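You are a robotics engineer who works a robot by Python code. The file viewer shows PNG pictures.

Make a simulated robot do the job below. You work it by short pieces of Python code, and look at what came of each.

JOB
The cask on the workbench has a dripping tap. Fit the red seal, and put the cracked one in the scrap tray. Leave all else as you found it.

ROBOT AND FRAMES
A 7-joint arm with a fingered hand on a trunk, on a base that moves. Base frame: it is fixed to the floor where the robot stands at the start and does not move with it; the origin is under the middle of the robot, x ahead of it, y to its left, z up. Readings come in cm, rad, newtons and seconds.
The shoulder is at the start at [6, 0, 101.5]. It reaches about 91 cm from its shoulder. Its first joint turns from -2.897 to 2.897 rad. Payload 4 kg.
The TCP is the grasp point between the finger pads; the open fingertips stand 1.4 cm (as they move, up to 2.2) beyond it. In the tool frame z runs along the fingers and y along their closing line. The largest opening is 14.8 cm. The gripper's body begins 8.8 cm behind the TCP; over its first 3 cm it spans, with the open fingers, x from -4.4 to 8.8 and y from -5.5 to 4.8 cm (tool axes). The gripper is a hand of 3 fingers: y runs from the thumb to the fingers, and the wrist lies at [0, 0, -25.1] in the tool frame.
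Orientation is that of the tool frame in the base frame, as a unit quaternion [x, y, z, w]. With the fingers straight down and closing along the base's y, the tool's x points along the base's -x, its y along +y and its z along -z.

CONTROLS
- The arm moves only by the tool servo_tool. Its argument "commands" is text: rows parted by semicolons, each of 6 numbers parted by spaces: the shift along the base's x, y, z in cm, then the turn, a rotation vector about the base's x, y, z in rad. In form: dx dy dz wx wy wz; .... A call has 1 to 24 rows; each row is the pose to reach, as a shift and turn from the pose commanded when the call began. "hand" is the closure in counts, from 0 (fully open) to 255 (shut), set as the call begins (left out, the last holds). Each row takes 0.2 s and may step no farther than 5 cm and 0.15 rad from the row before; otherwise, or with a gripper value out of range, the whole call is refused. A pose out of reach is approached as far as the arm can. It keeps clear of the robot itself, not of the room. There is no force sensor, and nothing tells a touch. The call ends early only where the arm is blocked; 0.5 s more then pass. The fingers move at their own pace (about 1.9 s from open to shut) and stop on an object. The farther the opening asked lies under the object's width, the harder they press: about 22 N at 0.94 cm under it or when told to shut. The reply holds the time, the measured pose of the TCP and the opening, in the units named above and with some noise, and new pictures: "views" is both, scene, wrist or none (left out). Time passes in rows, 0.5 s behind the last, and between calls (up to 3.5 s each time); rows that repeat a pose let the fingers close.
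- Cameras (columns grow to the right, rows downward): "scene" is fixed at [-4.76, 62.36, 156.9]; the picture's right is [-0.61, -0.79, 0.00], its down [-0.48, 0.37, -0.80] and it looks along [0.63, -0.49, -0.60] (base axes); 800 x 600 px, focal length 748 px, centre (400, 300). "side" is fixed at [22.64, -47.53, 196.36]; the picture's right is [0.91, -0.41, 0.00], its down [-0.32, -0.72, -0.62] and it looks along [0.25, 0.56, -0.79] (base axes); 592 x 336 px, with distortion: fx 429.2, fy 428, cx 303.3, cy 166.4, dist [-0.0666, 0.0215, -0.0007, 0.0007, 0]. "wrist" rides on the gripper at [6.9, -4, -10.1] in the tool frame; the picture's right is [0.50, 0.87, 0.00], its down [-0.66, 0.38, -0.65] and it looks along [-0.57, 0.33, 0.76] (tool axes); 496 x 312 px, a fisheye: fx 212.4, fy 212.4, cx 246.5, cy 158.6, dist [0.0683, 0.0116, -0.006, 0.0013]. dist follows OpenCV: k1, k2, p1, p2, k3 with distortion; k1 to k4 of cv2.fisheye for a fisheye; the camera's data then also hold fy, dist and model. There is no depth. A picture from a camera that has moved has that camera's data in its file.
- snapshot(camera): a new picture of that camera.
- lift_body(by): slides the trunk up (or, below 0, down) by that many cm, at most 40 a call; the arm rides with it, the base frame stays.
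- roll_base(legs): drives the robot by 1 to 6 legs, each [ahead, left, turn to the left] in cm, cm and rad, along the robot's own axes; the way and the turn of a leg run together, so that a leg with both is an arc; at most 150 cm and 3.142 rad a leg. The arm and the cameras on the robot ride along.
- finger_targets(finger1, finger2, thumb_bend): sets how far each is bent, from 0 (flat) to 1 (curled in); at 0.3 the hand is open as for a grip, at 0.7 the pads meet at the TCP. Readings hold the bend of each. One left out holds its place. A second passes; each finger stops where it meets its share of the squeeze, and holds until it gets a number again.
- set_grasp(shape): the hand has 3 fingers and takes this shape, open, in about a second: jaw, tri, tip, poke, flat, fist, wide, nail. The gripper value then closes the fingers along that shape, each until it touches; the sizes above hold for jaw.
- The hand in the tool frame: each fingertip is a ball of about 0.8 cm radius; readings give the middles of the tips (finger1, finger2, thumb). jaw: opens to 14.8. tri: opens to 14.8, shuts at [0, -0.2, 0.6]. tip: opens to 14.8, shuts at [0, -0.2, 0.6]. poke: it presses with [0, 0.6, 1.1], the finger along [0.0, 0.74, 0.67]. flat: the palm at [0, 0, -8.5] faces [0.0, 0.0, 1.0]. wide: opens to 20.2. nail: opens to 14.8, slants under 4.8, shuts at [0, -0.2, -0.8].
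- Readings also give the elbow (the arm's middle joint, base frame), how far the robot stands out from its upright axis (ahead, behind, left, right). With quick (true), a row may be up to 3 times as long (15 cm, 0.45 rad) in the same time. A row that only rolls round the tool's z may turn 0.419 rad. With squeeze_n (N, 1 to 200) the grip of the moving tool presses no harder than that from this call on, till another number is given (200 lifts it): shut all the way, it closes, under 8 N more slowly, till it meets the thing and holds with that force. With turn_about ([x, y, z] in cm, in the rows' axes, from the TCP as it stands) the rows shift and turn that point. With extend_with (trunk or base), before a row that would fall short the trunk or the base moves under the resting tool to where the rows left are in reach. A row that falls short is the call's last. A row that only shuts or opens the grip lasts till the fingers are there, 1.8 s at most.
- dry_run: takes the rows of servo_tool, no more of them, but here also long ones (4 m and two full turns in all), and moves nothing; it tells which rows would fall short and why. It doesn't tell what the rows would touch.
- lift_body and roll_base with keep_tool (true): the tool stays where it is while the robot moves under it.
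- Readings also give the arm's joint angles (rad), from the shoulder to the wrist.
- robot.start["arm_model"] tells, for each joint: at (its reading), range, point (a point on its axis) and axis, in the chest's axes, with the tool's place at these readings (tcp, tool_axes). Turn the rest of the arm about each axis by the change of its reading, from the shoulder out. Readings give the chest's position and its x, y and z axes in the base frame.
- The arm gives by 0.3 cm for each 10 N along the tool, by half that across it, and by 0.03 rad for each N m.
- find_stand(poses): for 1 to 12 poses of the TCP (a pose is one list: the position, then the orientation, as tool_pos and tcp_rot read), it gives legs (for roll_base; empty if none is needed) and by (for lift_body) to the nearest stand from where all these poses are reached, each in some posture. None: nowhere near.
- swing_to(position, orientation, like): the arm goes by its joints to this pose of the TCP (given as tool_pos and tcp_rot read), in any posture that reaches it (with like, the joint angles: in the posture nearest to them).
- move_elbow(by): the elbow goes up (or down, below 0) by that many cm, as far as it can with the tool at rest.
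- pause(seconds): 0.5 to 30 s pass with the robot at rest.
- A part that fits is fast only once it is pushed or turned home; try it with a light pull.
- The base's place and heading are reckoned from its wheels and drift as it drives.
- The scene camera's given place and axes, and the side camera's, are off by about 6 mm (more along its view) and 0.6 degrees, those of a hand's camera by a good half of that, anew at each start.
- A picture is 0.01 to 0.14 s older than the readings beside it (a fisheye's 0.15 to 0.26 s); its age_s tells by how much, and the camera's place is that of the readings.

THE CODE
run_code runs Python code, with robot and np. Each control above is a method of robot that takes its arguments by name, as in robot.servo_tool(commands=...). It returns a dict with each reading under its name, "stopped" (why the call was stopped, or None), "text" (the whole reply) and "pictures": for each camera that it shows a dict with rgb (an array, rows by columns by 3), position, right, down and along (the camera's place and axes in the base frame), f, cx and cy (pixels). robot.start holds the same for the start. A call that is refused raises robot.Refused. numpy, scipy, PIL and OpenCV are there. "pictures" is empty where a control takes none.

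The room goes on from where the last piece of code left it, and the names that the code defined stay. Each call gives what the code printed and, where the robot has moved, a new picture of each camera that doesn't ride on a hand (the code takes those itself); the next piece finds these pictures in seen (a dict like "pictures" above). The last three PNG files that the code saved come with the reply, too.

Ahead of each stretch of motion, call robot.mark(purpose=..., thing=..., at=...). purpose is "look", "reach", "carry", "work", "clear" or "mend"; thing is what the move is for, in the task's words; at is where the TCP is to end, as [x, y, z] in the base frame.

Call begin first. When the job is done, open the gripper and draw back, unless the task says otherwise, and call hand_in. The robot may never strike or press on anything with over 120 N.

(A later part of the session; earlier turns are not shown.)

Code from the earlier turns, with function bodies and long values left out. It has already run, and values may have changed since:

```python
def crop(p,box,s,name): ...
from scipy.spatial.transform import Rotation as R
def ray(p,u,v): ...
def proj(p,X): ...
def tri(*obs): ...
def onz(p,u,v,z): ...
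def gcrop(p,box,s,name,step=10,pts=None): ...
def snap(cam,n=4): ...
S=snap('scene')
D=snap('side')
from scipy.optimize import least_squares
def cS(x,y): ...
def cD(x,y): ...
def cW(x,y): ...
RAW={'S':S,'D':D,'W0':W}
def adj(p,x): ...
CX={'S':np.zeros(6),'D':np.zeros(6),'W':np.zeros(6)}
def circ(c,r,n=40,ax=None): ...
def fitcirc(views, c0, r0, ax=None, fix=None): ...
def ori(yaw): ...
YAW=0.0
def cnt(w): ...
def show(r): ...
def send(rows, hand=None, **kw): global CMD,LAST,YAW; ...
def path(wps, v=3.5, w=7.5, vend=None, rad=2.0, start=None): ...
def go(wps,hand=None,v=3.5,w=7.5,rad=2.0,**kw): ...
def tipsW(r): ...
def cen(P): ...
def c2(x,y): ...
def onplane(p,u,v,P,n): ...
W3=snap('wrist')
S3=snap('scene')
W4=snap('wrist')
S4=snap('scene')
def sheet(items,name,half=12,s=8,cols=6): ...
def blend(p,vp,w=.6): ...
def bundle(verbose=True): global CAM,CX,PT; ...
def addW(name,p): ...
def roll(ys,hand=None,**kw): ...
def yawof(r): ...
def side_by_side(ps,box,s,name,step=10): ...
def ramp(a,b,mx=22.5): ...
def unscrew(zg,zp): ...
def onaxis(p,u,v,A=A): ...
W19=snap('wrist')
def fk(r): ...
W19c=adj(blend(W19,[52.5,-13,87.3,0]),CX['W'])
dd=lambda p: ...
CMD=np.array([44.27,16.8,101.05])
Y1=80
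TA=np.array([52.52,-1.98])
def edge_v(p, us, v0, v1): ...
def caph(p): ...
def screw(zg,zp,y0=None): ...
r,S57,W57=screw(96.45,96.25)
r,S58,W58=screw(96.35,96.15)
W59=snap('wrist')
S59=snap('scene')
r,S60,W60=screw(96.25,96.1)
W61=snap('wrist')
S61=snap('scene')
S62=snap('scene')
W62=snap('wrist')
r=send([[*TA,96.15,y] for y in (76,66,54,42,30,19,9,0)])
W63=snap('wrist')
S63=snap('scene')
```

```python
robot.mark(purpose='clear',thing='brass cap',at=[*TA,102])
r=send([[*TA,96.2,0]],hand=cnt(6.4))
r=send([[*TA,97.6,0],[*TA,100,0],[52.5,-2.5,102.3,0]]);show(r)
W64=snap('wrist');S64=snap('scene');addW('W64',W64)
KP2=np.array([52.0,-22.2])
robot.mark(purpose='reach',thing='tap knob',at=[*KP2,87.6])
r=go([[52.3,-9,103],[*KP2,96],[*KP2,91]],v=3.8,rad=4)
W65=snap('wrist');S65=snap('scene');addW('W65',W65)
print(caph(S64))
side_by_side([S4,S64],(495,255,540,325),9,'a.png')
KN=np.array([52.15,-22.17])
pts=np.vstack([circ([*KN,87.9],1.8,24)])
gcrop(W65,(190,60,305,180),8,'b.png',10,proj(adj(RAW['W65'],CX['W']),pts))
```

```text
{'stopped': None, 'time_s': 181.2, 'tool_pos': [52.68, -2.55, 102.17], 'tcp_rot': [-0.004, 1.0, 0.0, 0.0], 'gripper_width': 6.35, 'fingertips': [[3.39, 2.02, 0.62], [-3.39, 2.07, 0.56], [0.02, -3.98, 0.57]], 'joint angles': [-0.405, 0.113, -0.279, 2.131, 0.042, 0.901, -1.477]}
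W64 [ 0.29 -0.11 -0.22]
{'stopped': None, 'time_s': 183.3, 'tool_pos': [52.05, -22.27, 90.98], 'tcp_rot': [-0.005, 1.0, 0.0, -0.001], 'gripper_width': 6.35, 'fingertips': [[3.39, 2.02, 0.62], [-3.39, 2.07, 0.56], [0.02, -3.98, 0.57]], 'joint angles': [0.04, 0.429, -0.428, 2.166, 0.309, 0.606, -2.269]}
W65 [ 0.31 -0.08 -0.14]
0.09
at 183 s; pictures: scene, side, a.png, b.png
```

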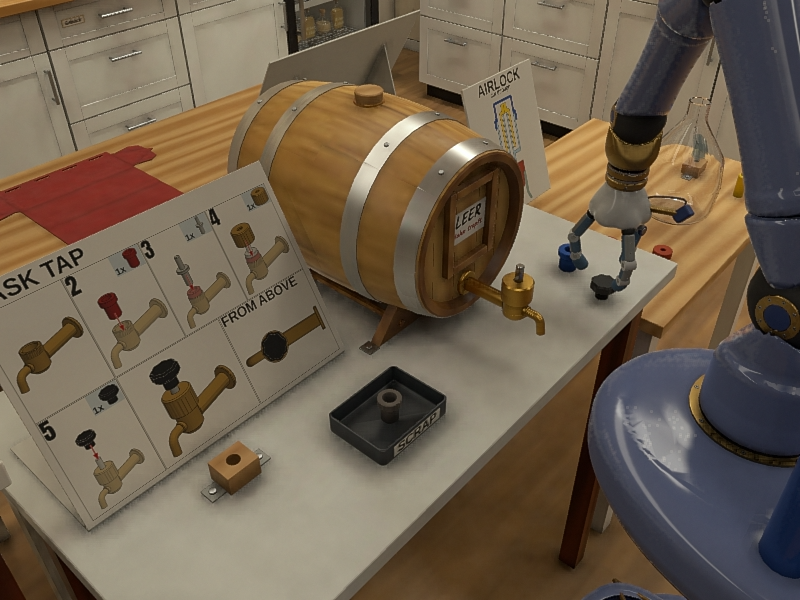

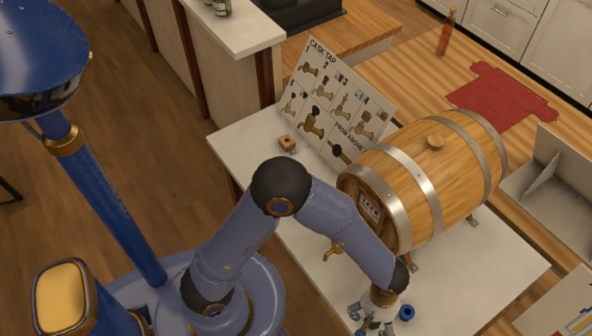

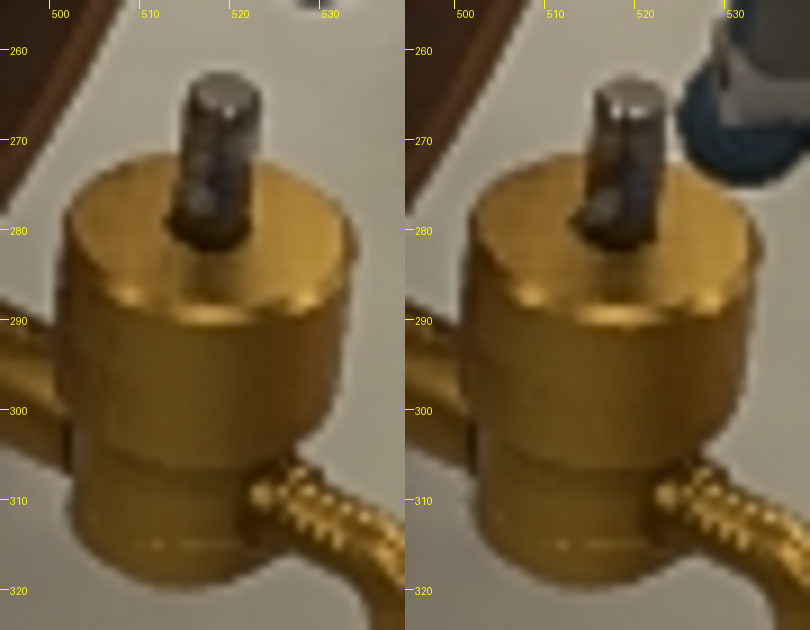

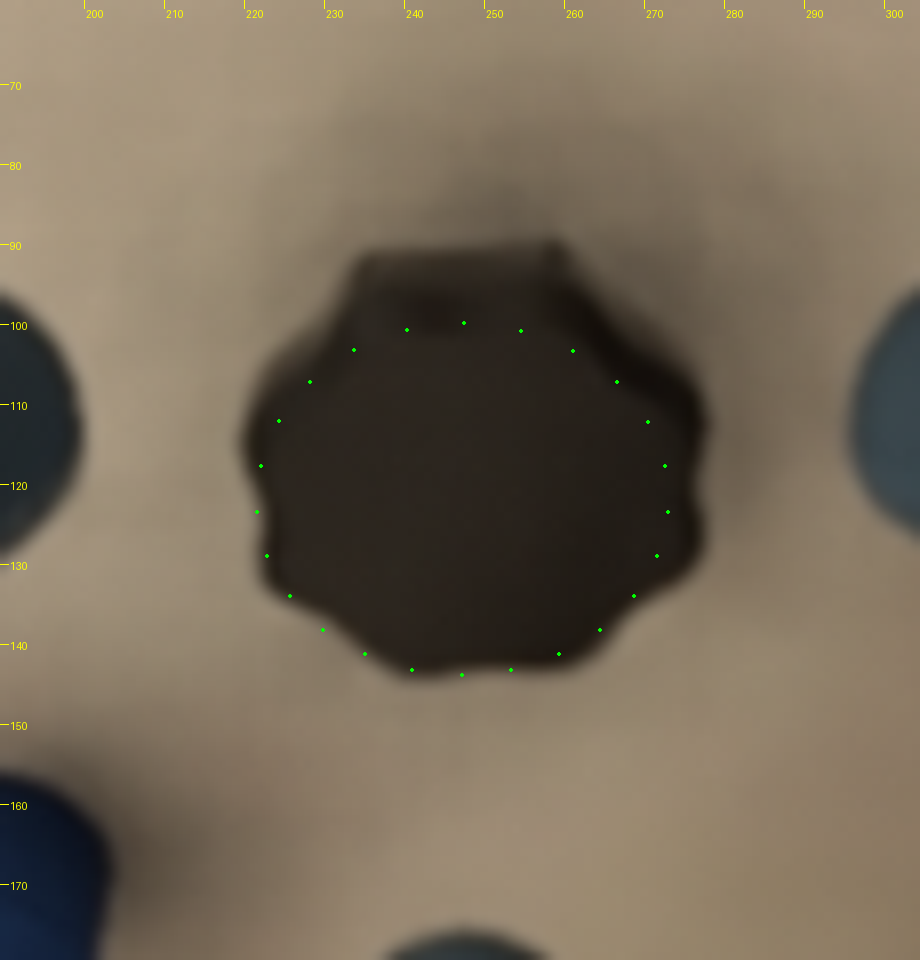

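```python
KP2=np.array([51.95,-22.18])
r=send([[*KP2,90,0],[*KP2,88.5,0],[*KP2,87.55,0]]);show(r)
r=send([np.r_[CMD,YAW]],hand=255);show(r);print(cen(r['fingertips']))
W66=snap('wrist')
TK=np.array([52.45,-1.98])
robot.mark(purpose='carry',thing='tap knob',at=[*TK,100.5])
r=go([[*KP2,93],[52.2,-12,104.3],[*TK,104.8],[*TK,103.3]],v=3.8,rad=3.5);print(fk(r))
W67=snap('wrist');S67=snap('scene');addW('W67',W67)
side_by_side([W67,W4],(200,55,295,190),7,'a.png')
side_by_side([S67,S4],(490,210,550,300),10,'b.png')
```

```text
{'stopped': None, 'time_s': 184.4, 'tool_pos': [51.85, -22.07, 87.41], 'tcp_rot': [-0.004, 1.0, 0.0, 0.0], 'gripper_width': 6.35, 'fingertips': [[3.39, 2.02, 0.62], [-3.39, 2.07, 0.56], [0.02, -3.98, 0.57]], 'joint angles': [0.096, 0.51, -0.363, 2.183, 0.367, 0.504, -2.318]}
{'stopped': None, 'time_s': 185.9, 'tool_pos': [51.87, -22.07, 87.41], 'tcp_rot': [-0.004, 1.0, 0.0, 0.0], 'gripper_width': 3.81, 'fingertips': [[2.23, 1.32, 0.63], [-2.43, 1.46, 0.53], [-0.09, -2.44, 0.64]], 'joint angles': [0.096, 0.51, -0.363, 2.183, 0.367, 0.504, -2.318]}
(array([-0.14,  0.18]), 2.62)
{'stopped': None, 'time_s': 188.3, 'tool_pos': [52.56, -2.11, 103.27], 'tcp_rot': [-0.004, 1.0, -0.001, 0.0], 'gripper_width': 3.88, 'fingertips': [[2.09, 1.28, 0.58], [-2.43, 1.46, 0.53], [0.0, -2.31, 0.52]], 'joint angles': [-0.45, 0.096, -0.309, 2.115, 0.035, 0.935, -1.456]}
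[ 52.42731899  -1.94555618 103.3288629 ]
W67 [ 0.14 -0.08 -0.03]
at 188 s; pictures: scene, side, a.png, b.png
```

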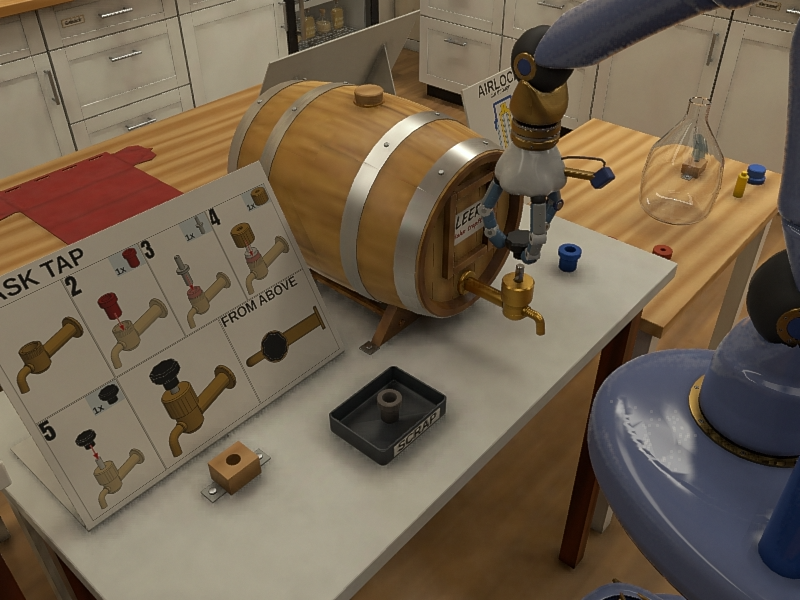

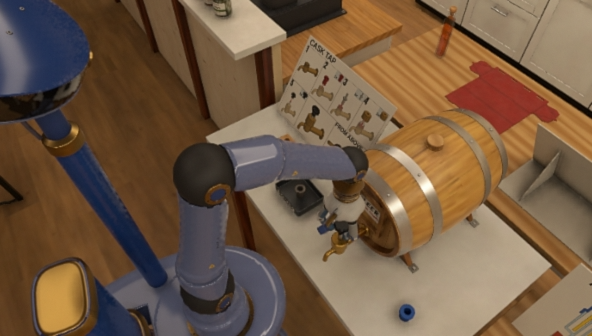

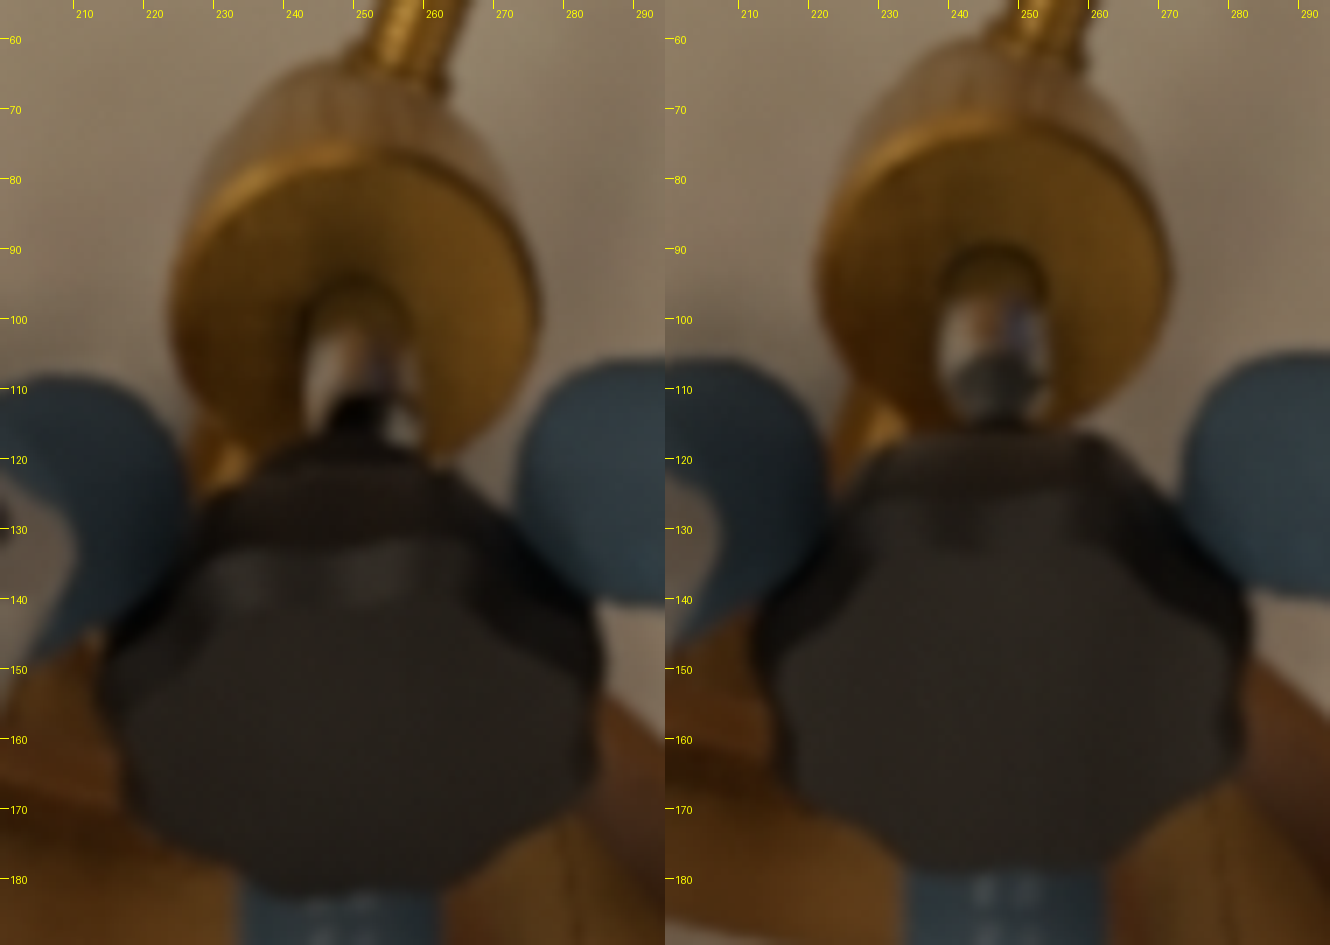

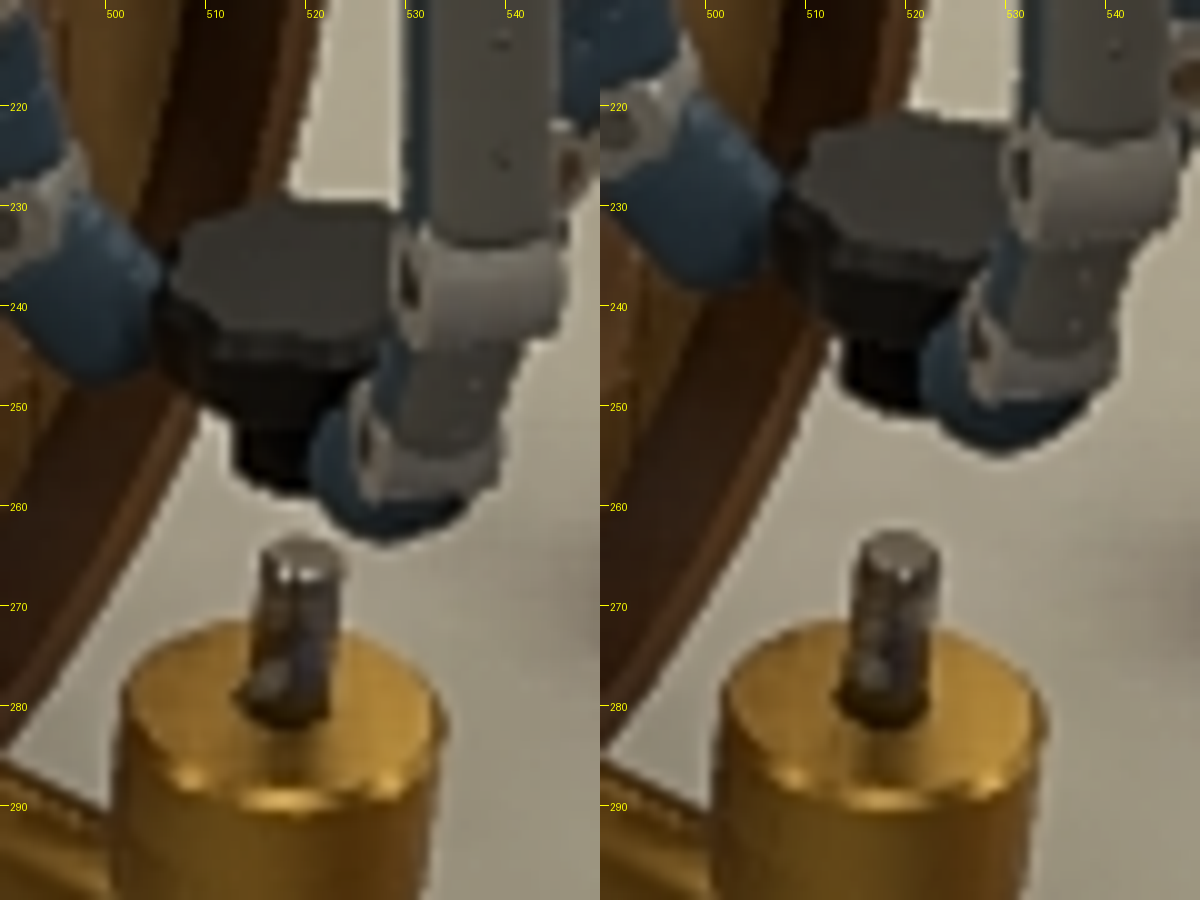

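```python
TK=np.array([52.27,-1.88])
r=send([[*TK,z,0] for z in (102.7,102.1,101.7,101.3,100.9,100.5,100.2)]);show(r);print(fk(r))
W68=snap('wrist');S68=snap('scene')
side_by_side([W68,W3],(200,70,295,190),7,'a.png')
side_by_side([S68,S3],(490,230,550,310),10,'b.png')
```

```text
{'stopped': None, 'time_s': 190.2, 'tool_pos': [52.15, -1.97, 100.31], 'tcp_rot': [-0.004, 1.0, 0.0, 0.0], 'gripper_width': 2.95, 'fingertips': [[1.28, 0.71, 0.2], [-1.79, 0.93, 0.33], [-0.01, -1.41, 0.2]], 'joint angles': [-0.442, 0.143, -0.302, 2.168, 0.058, 0.838, -1.475]}
[ 52.16396652  -1.82484823 100.30406948]
at 190 s; pictures: scene, side, a.png, b.png
```

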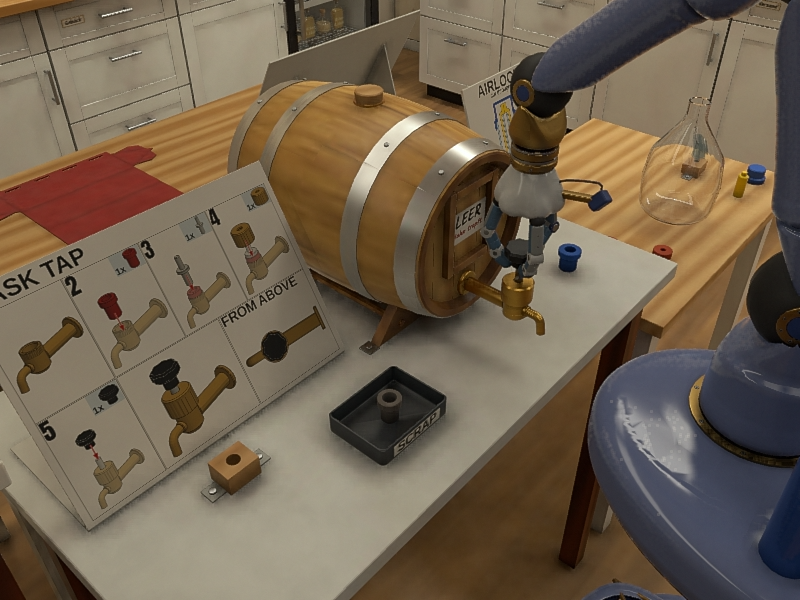

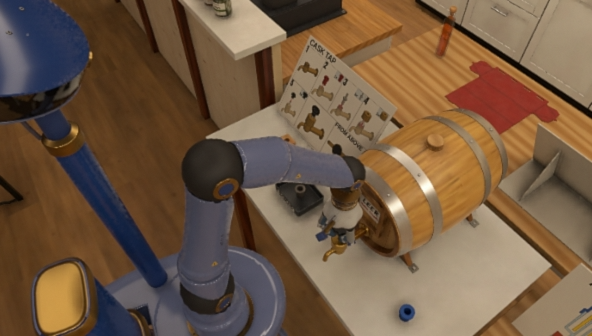

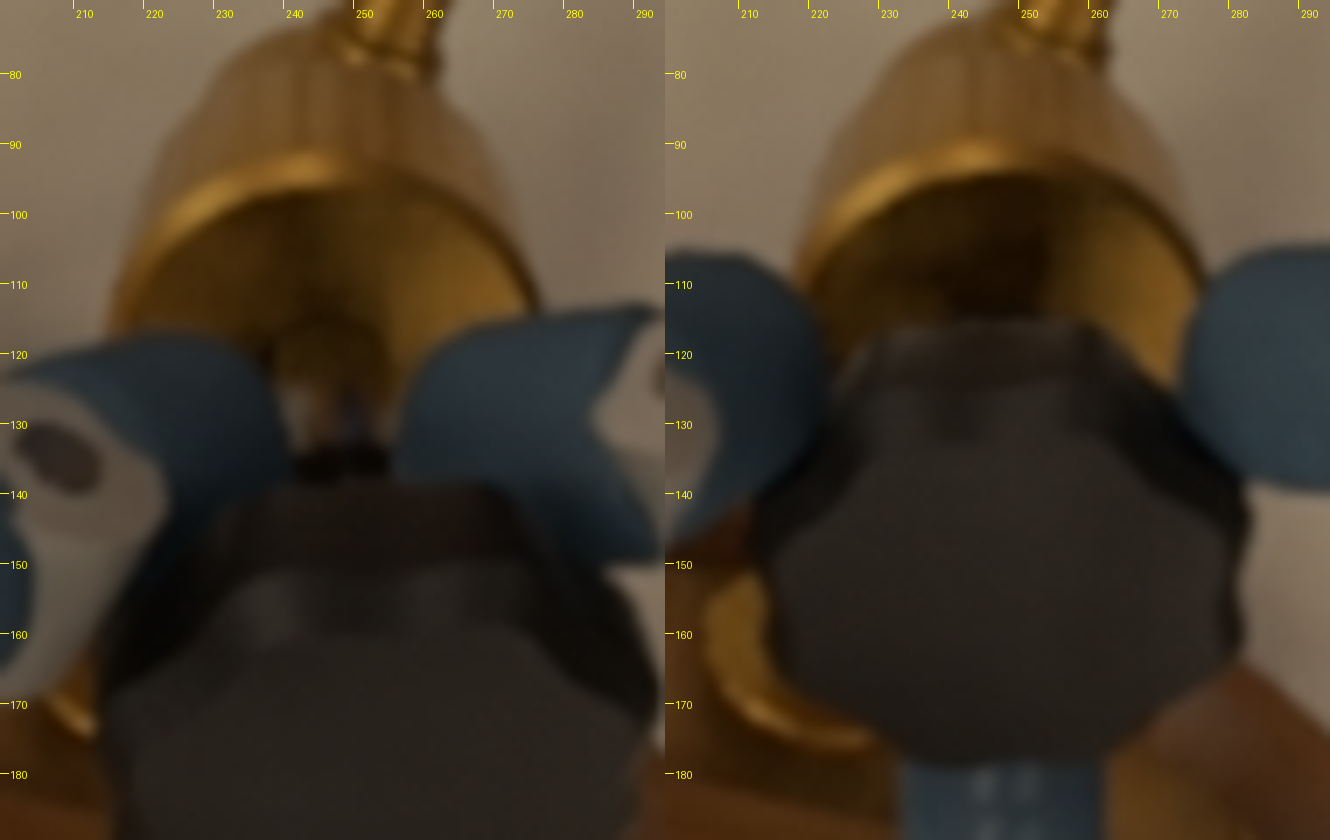

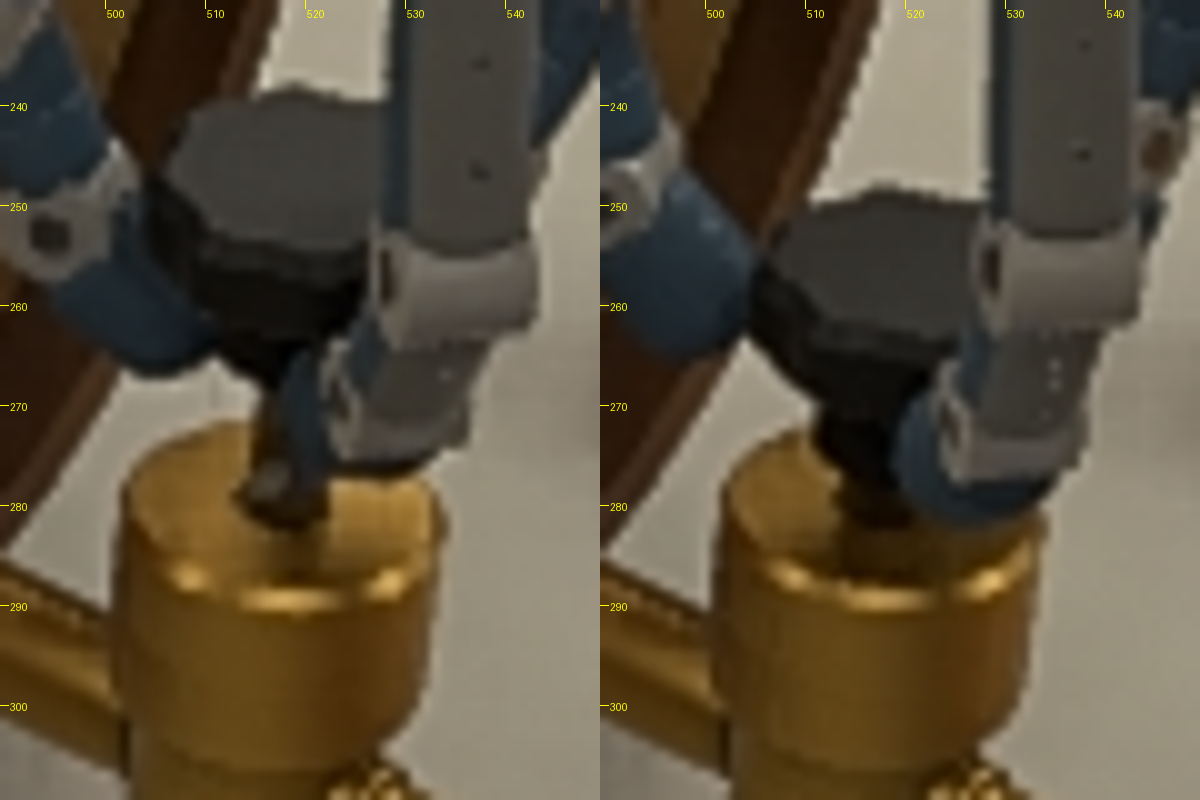

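```python
D68=snap('side');addW('W68',W68)
def gam(p,g=.55):
    q=dict(p);q['rgb']=(255*(p['rgb']/255.)**g).astype(np.uint8);return q
gcrop(gam(W68),(180,90,320,240),8,'a.png',10)
gcrop(gam(S68),(490,225,550,295),16,'b.png',10)
side_by_side([gam(D68),gam(D)],(315,210,365,265),12,'c.png')
```

```text
W68 [ 0.15 -0.1  -0.08]
at 190 s; pictures: a.png, b.png, c.png
```

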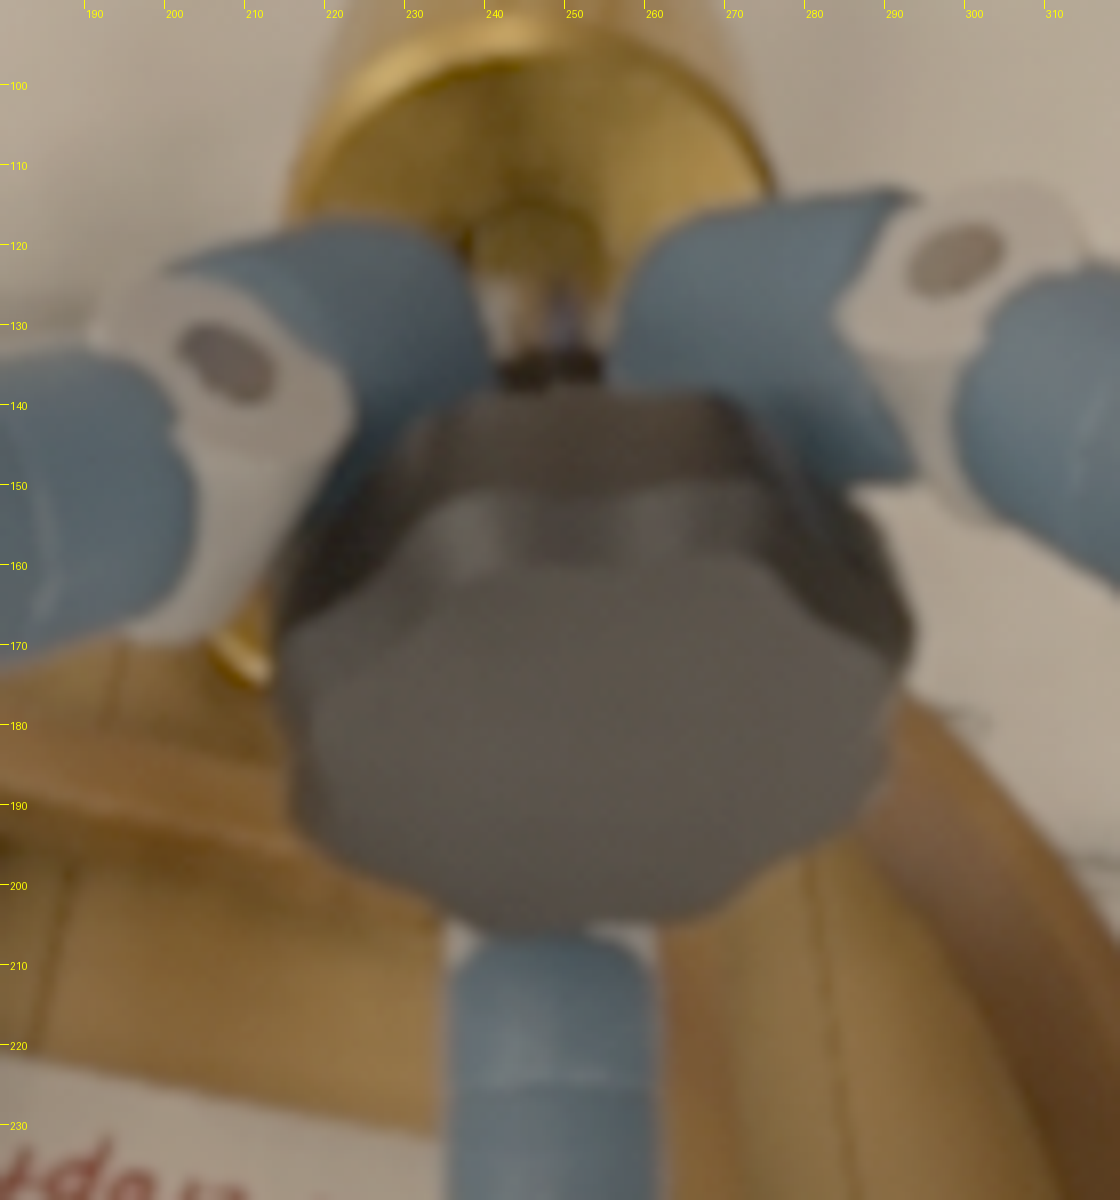

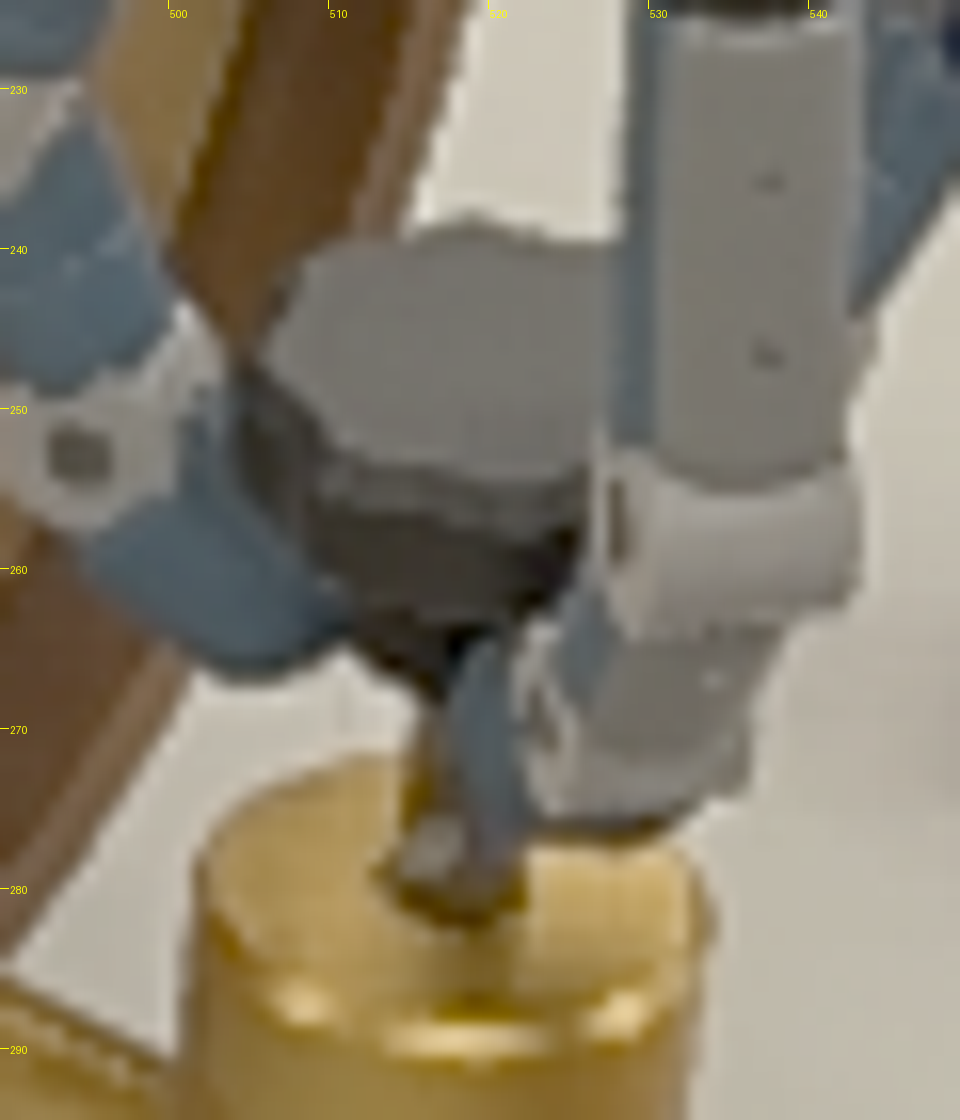

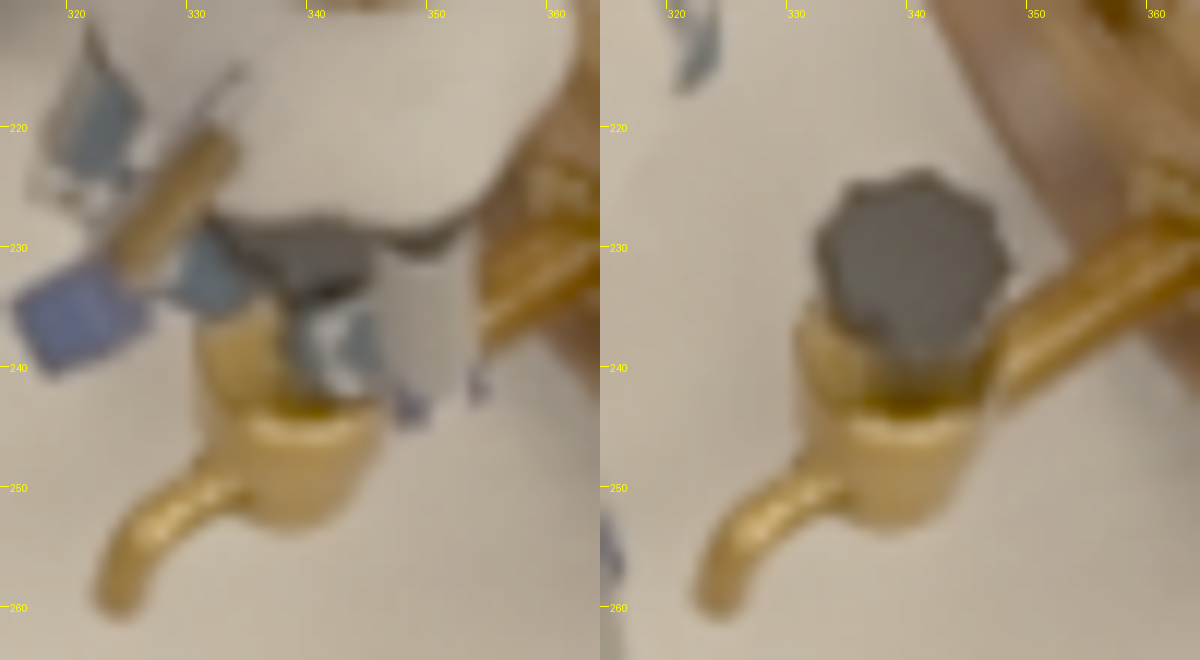

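```python
print(cen(r['fingertips']))
side_by_side([gam(W3),gam(W67)],(200,100,295,195),7,'a.png')
gcrop(gam(S64),(580,265,625,310),16,'b.png',10)
gcrop(gam(W19),(45,20,150,130),9,'c.png',10)
```

```text
(array([-0.3 ,  0.22]), 1.65)
at 190 s; pictures: a.png, b.png, c.png
```

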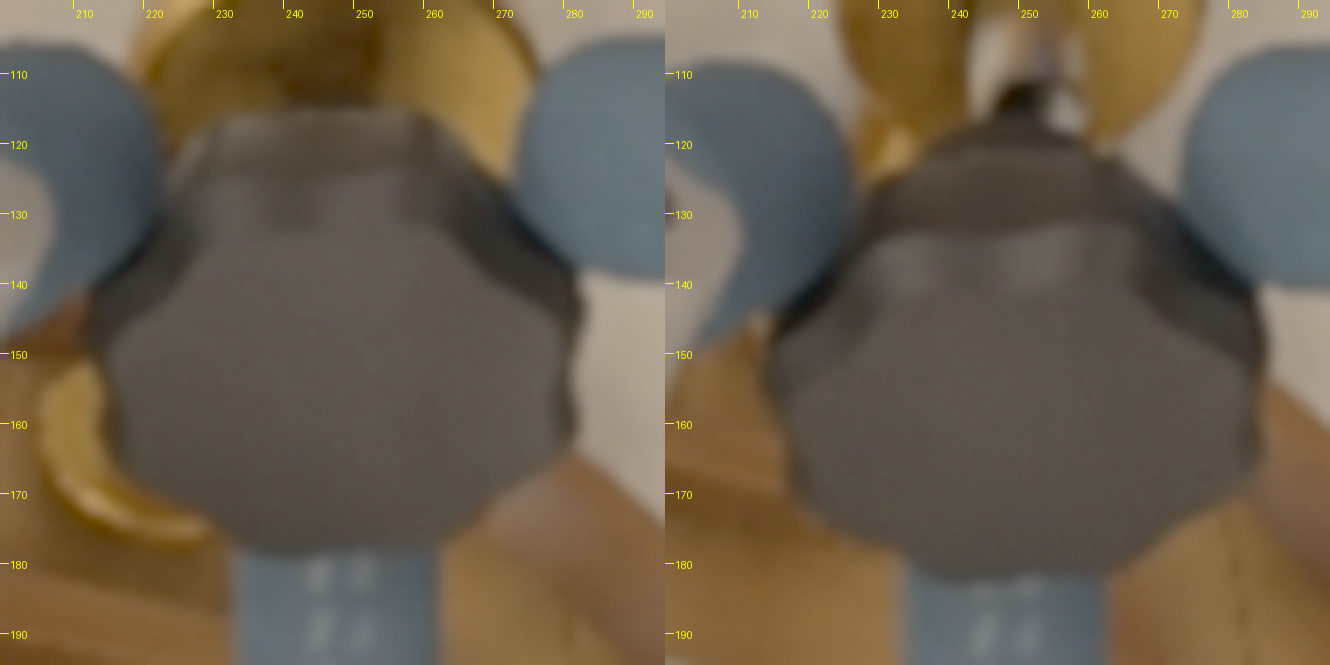

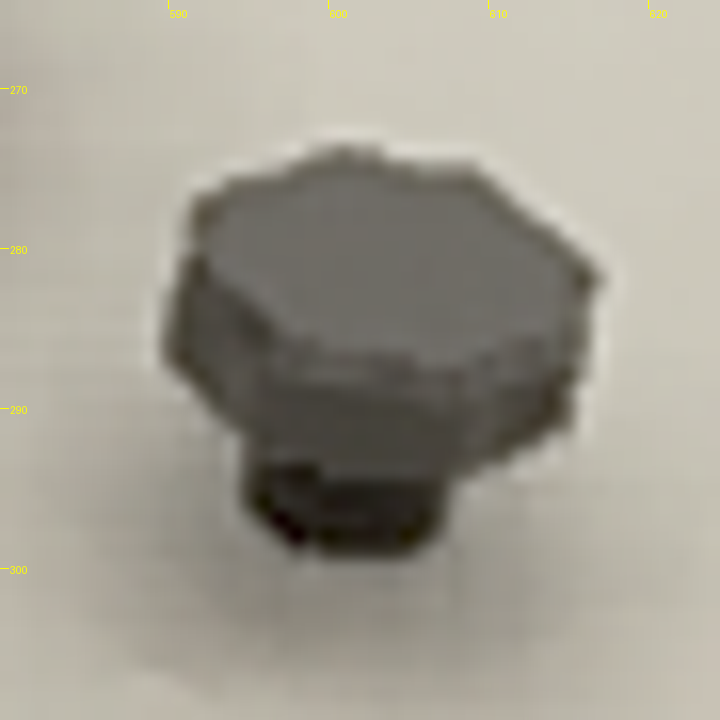

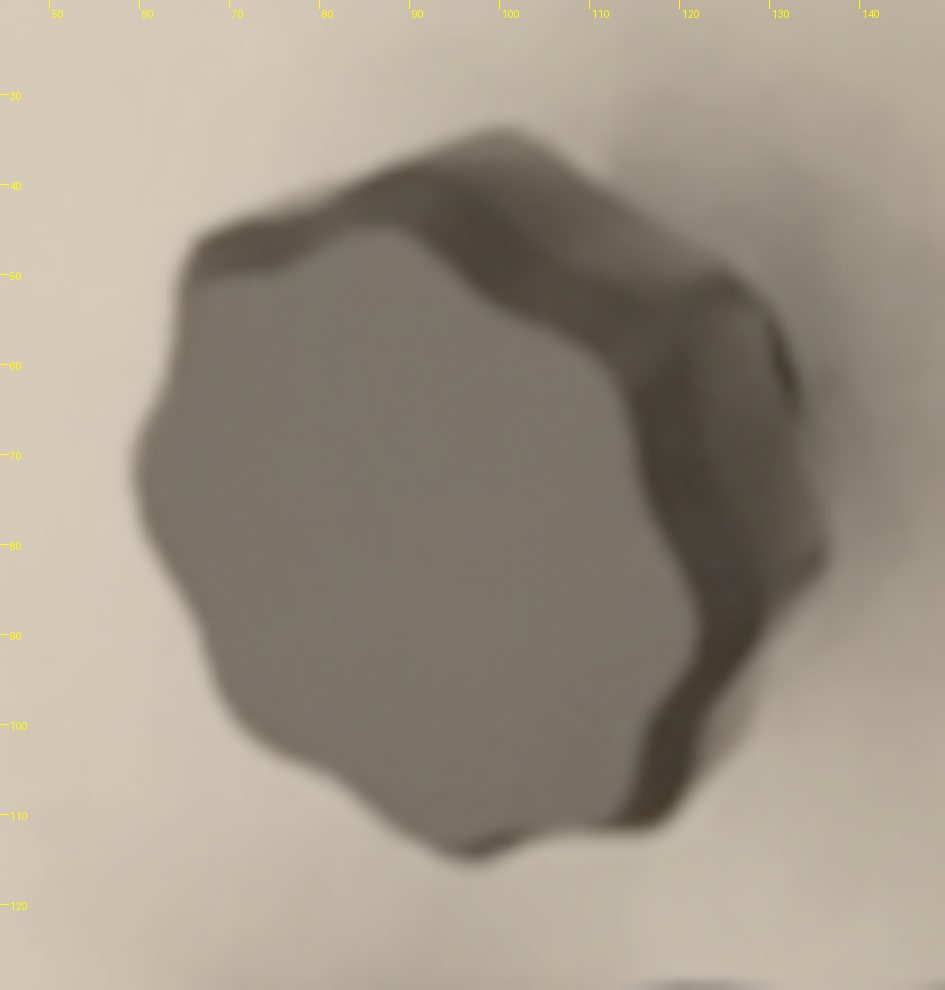

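```python
def topface(x,Rt,eps,n=480):
    ph=np.linspace(0,2*np.pi,n,endpoint=False);rr=Rt*(1+eps*np.cos(8*(ph-x[5])))
    P=np.stack([rr*np.cos(ph),rr*np.sin(ph),0*ph],1)
    return R.from_rotvec([x[3],x[4],0]).apply(P)+x[:3]
def cres(p,C,pts):
    U=proj(p,C);n=len(U);out=[]
    for q in pts:
        i=np.linalg.norm(U-q,axis=1).argmin();t=U[(i+1)%n]-U[i-1];t/=np.linalg.norm(t);e=np.array(q)-U[i];out.append(t[0]*e[1]-t[1]*e[0])
    return np.array(out)
def cv(box,s,L): return [(box[0]+x/s-.5,box[1]+y/s-.5) for x,y in L]
p19=cv((45,20),9,[(200,275),(270,268),(340,235),(385,228),(430,250),(490,300),(570,340),(615,380),(640,480),(680,560),(700,630),(685,680),(645,750),(630,810),(560,825),(470,845),(400,825),(320,775),(250,740),(215,690),(190,610),(150,540),(137,470),(160,400),(178,330)])
s64=cv((580,265),16,[(200,215),(260,178),(350,150),(410,167),(465,167),(530,225),(590,280),(540,330),(440,368),(370,350),(300,340),(250,300),(200,245)])
Sc=adj(S64,CX['S'])
best=None
for ph in np.linspace(0,np.pi/4,5,endpoint=False):
    f=lambda y:np.r_[cres(W19c,topface(np.r_[y[:3],0,0,y[3]],y[4],y[5]),p19),cres(Sc,topface(np.r_[y[:3],0,0,y[3]],y[4],y[5]),s64)*.5,(y[2]-87.85)/.1]
    o=least_squares(f,[52.15,-22.45,87.85,ph,1.75,.04])
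    if best is None or o.cost<best.cost: best=o
print(best.x.round(3),np.abs(best.fun).mean());Rt,EPS=best.x[4:6]
def fitknob(views,x0):
    best=None
    for ph in np.linspace(0,np.pi/4,5,endpoint=False):
        f=lambda y:np.concatenate([cres(p,topface(y,Rt,EPS),pts)*w for p,pts,w in views])
        o=least_squares(f,np.r_[x0,0,0,ph])
        if best is None or o.cost<best.cost: best=o
    x=best.x;ax=R.from_rotvec([x[3],x[4],0]).apply([0,0,1])
    print('top',x[:3].round(2),'axis',ax.round(3),'tilt',np.degrees(np.arccos(ax[2])).round(1),'hub bottom',(x[:3]-2.9*ax).round(2),'phase',np.degrees(x[5]).round(1)%45,'res',np.abs(best.fun).mean().round(2))
    return x
# wrist camera placed on the tap by the cap's rim
def place_on_cap(Wp,rim,hole=None):
    Wc=adj(Wp,CX['W'])
    def f(d):
        q=dict(Wc);q['position']=Wc['position']+d
        return np.r_[cres(q,circ([52.63,-2.22,96.9],2.08,480),rim),d[2]/.15]
    o=least_squares(f,[0,0,0]);q=dict(Wc);q['position']=Wc['position']+o.x;print('cam shift',o.x.round(2),o.fun.round(1));return q
rim68=cv((180,90),8,[(312,205),(345,150),(400,105),(470,72),(540,55),(620,55),(690,95),(740,145),(762,190)])
W68c=place_on_cap(RAW['W68'],rim68)
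w68=cv((180,90),8,[(430,620),(490,580),(570,567),(660,560),(730,553),(770,575),(820,630),(885,672),(888,750),(878,792),(830,845),(770,880),(700,915),(620,922),(530,930),(470,920),(420,895),(340,860),(312,810),(315,700),(370,665)])
s68=cv((490,225),16,[(268,355),(300,278),(330,245),(400,238),(470,224),(550,241),(610,243),(310,410),(340,453),(420,460),(500,478),(580,465)])
x68=fitknob([(W68c,w68,1),(adj(S68,CX['S']),s68,1)],[52.6,-2,102.4])
def knobpts(x):
    Rm=R.from_rotvec([x[3],x[4],0]);hub=Rm.apply(circ([0,0,-2.9],1.08,24))+x[:3]
    return np.vstack([topface(x,Rt,EPS,64),hub])
gcrop(gam(W68),(195,90,305,215),8,'a.png',10,proj(W68c,np.vstack([knobpts(x68),circ([52.63,-2.22,96.9],2.08,30),circ([52.63,-2.22,96.9],.72,12)])))
gcrop(gam(S68),(490,225,550,295),14,'b.png',10,proj(adj(S68,CX['S']),knobpts(x68)))
print('spindle top now',tri((adj(S67,CX['S']),519.7,265.0),(adj(RAW['W64'],CX['W']),247,123)))
gcrop(gam(W64),(200,70,300,150),9,'c.png',10)
```

```text
[ 52.134 -22.284  87.892   0.588   1.807  -0.049] 0.4084573322865035
cam shift [ 0.13 -0.44 -0.01] [ 0.7  0.1 -0.7 -0.8 -0.   1.2  0.3 -0.  -0.5 -0. ]
top [ 52.5   -1.9  102.72] axis [-0.     0.07   0.998] tilt 4.0 hub bottom [52.5  -2.1  99.83] phase 28.5 res 0.51
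spindle top now (array([52.7 , -2.51, 99.2 ]), [0.05, 0.05])
at 190 s; pictures: a.png, b.png, c.png
```

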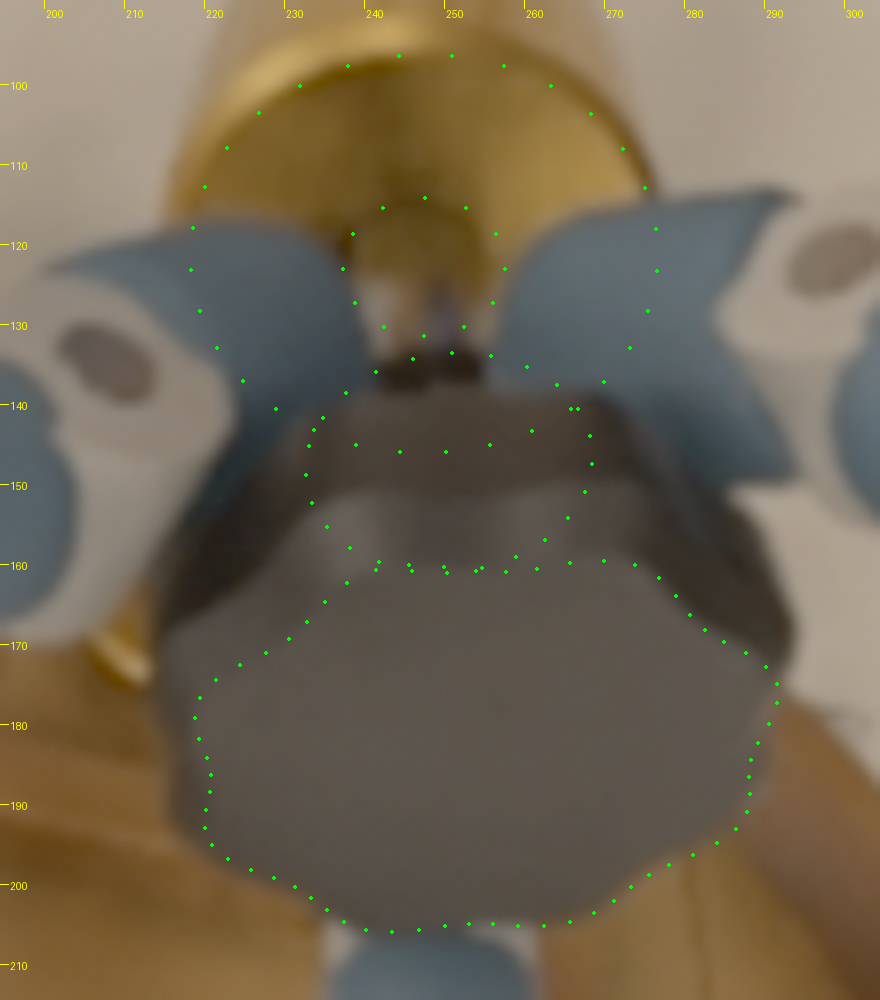

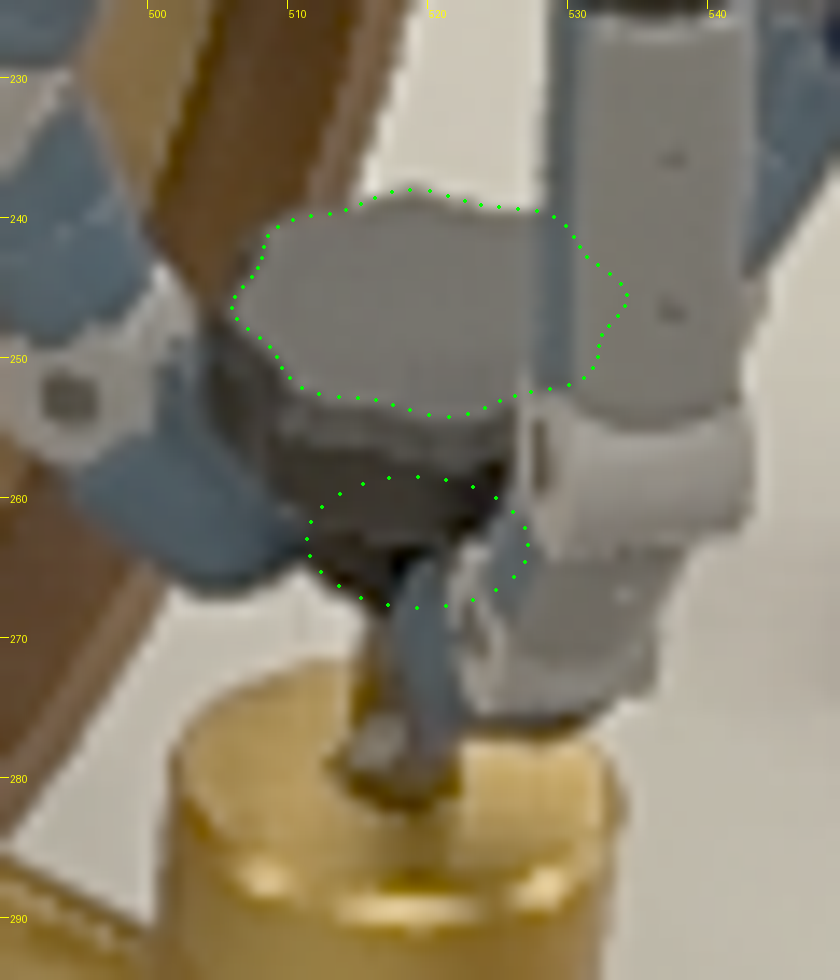

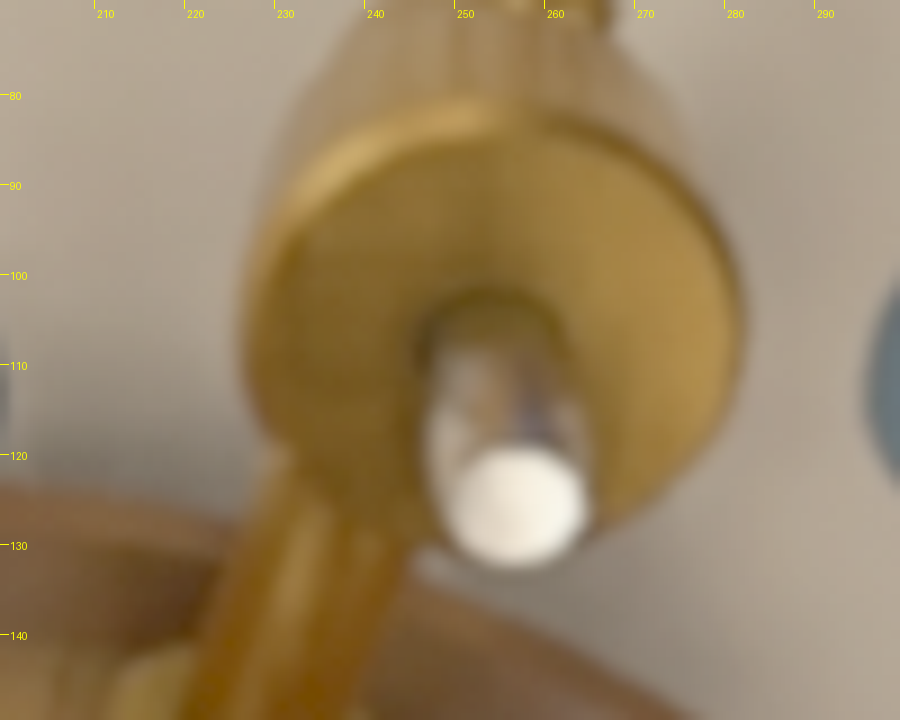

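```python
from scipy.ndimage import map_coordinates,gaussian_filter
def edgepts(p,C,mask=None,rng=1.6,thr=1.0):
    g=gaussian_filter((255*(p['rgb']/255.)**.55),(.5,.5,0));U=proj(p,C);n=len(U);out=[]
    for i in range(n):
        if mask is not None and not mask(*U[i]): continue
        t=U[(i+1)%n]-U[i-1];t/=np.linalg.norm(t);nv=np.array([-t[1],t[0]]);s=np.linspace(-rng-.5,rng+.5,43)
        Q=U[i]+s[:,None]*nv;val=np.stack([map_coordinates(g[...,k],[Q[:,1],Q[:,0]],order=3) for k in range(3)],1)
        d=np.linalg.norm(np.gradient(val,s,axis=0),axis=1);k=d.argmax()
        if 3<k<39 and d[k]>thr: out.append(Q[k])
    return out
def refine(x,views,it=2):
    for _ in range(it):
        V=[(p,edgepts(p,topface(x,Rt,EPS,64),m,thr=th)) for p,m,th in views]
        o=least_squares(lambda y:np.concatenate([cres(p,topface(y,Rt,EPS),pts) for p,pts in V]),x,loss='soft_l1',f_scale=.4);x=o.x
    ax=R.from_rotvec([x[3],x[4],0]).apply([0,0,1])
    print('top',x[:3].round(2),'axis',ax.round(3),'hub bottom',(x[:3]-2.9*ax).round(2),'n',[len(v[1]) for v in V],'res',np.abs(o.fun).mean().round(2))
    return x
def place2(Wp,mask,d0):
    Wc=adj(Wp,CX['W']);d=np.array(d0,float)
    def cam(d):
        q=dict(Wc);q['position']=Wc['position']+d;return q
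    for _ in range(2):
        pts=edgepts(cam(d),circ([52.63,-2.22,96.72],2.26,90),mask,rng=2,thr=6)
        hp=edgepts(cam(d),circ([52.63,-2.22,96.9],.68,40),lambda u,v:v<proj(cam(d),[52.63,-2.22,96.9])[1]-4,rng=2,thr=3)
        o=least_squares(lambda d:np.r_[cres(cam(d),circ([52.63,-2.22,96.72],2.26,480),pts),cres(cam(d),circ([52.63,-2.22,96.9],.68,480),hp),d[2]/.1],d,loss='soft_l1',f_scale=.5);d=o.x
    print('cam shift',d.round(2),len(pts),len(hp));return cam(d)
W68c=place2(RAW['W68'],lambda u,v:98<v<114,[.08,-.36,0])
x68=refine(x68,[(W68c,None,2),(adj(S68,CX['S']),lambda u,v:u<526,3)])
W3c=CAM['W3']
x3=refine(np.array([52.6,-2.28,100.88,0,0,.588]),[(W3c,None,2),(adj(S,CX['S']),None,3)],3)
gcrop(gam(W68),(195,90,305,215),8,'a.png',10,proj(W68c,np.vstack([knobpts(x68),circ([52.63,-2.22,96.72],2.26,40),circ([52.63,-2.22,96.9],.68,12),circ([52.52,-2.17,99.5],.6,12)])))
gcrop(gam(W3),(195,90,305,215),8,'b.png',10,proj(W3c,knobpts(x3)))
```

```text
cam shift [ 0.12 -0.33 -0.01] 15 14
top [ 52.48  -1.82 102.74] axis [-0.028  0.094  0.995] hub bottom [52.56 -2.09 99.86] n [58, 41] res 0.27
top [ 52.59  -2.22 101.04] axis [-0.016 -0.009  1.   ] hub bottom [52.64 -2.19 98.14] n [53, 59] res 0.38
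at 190 s; pictures: a.png, b.png
```

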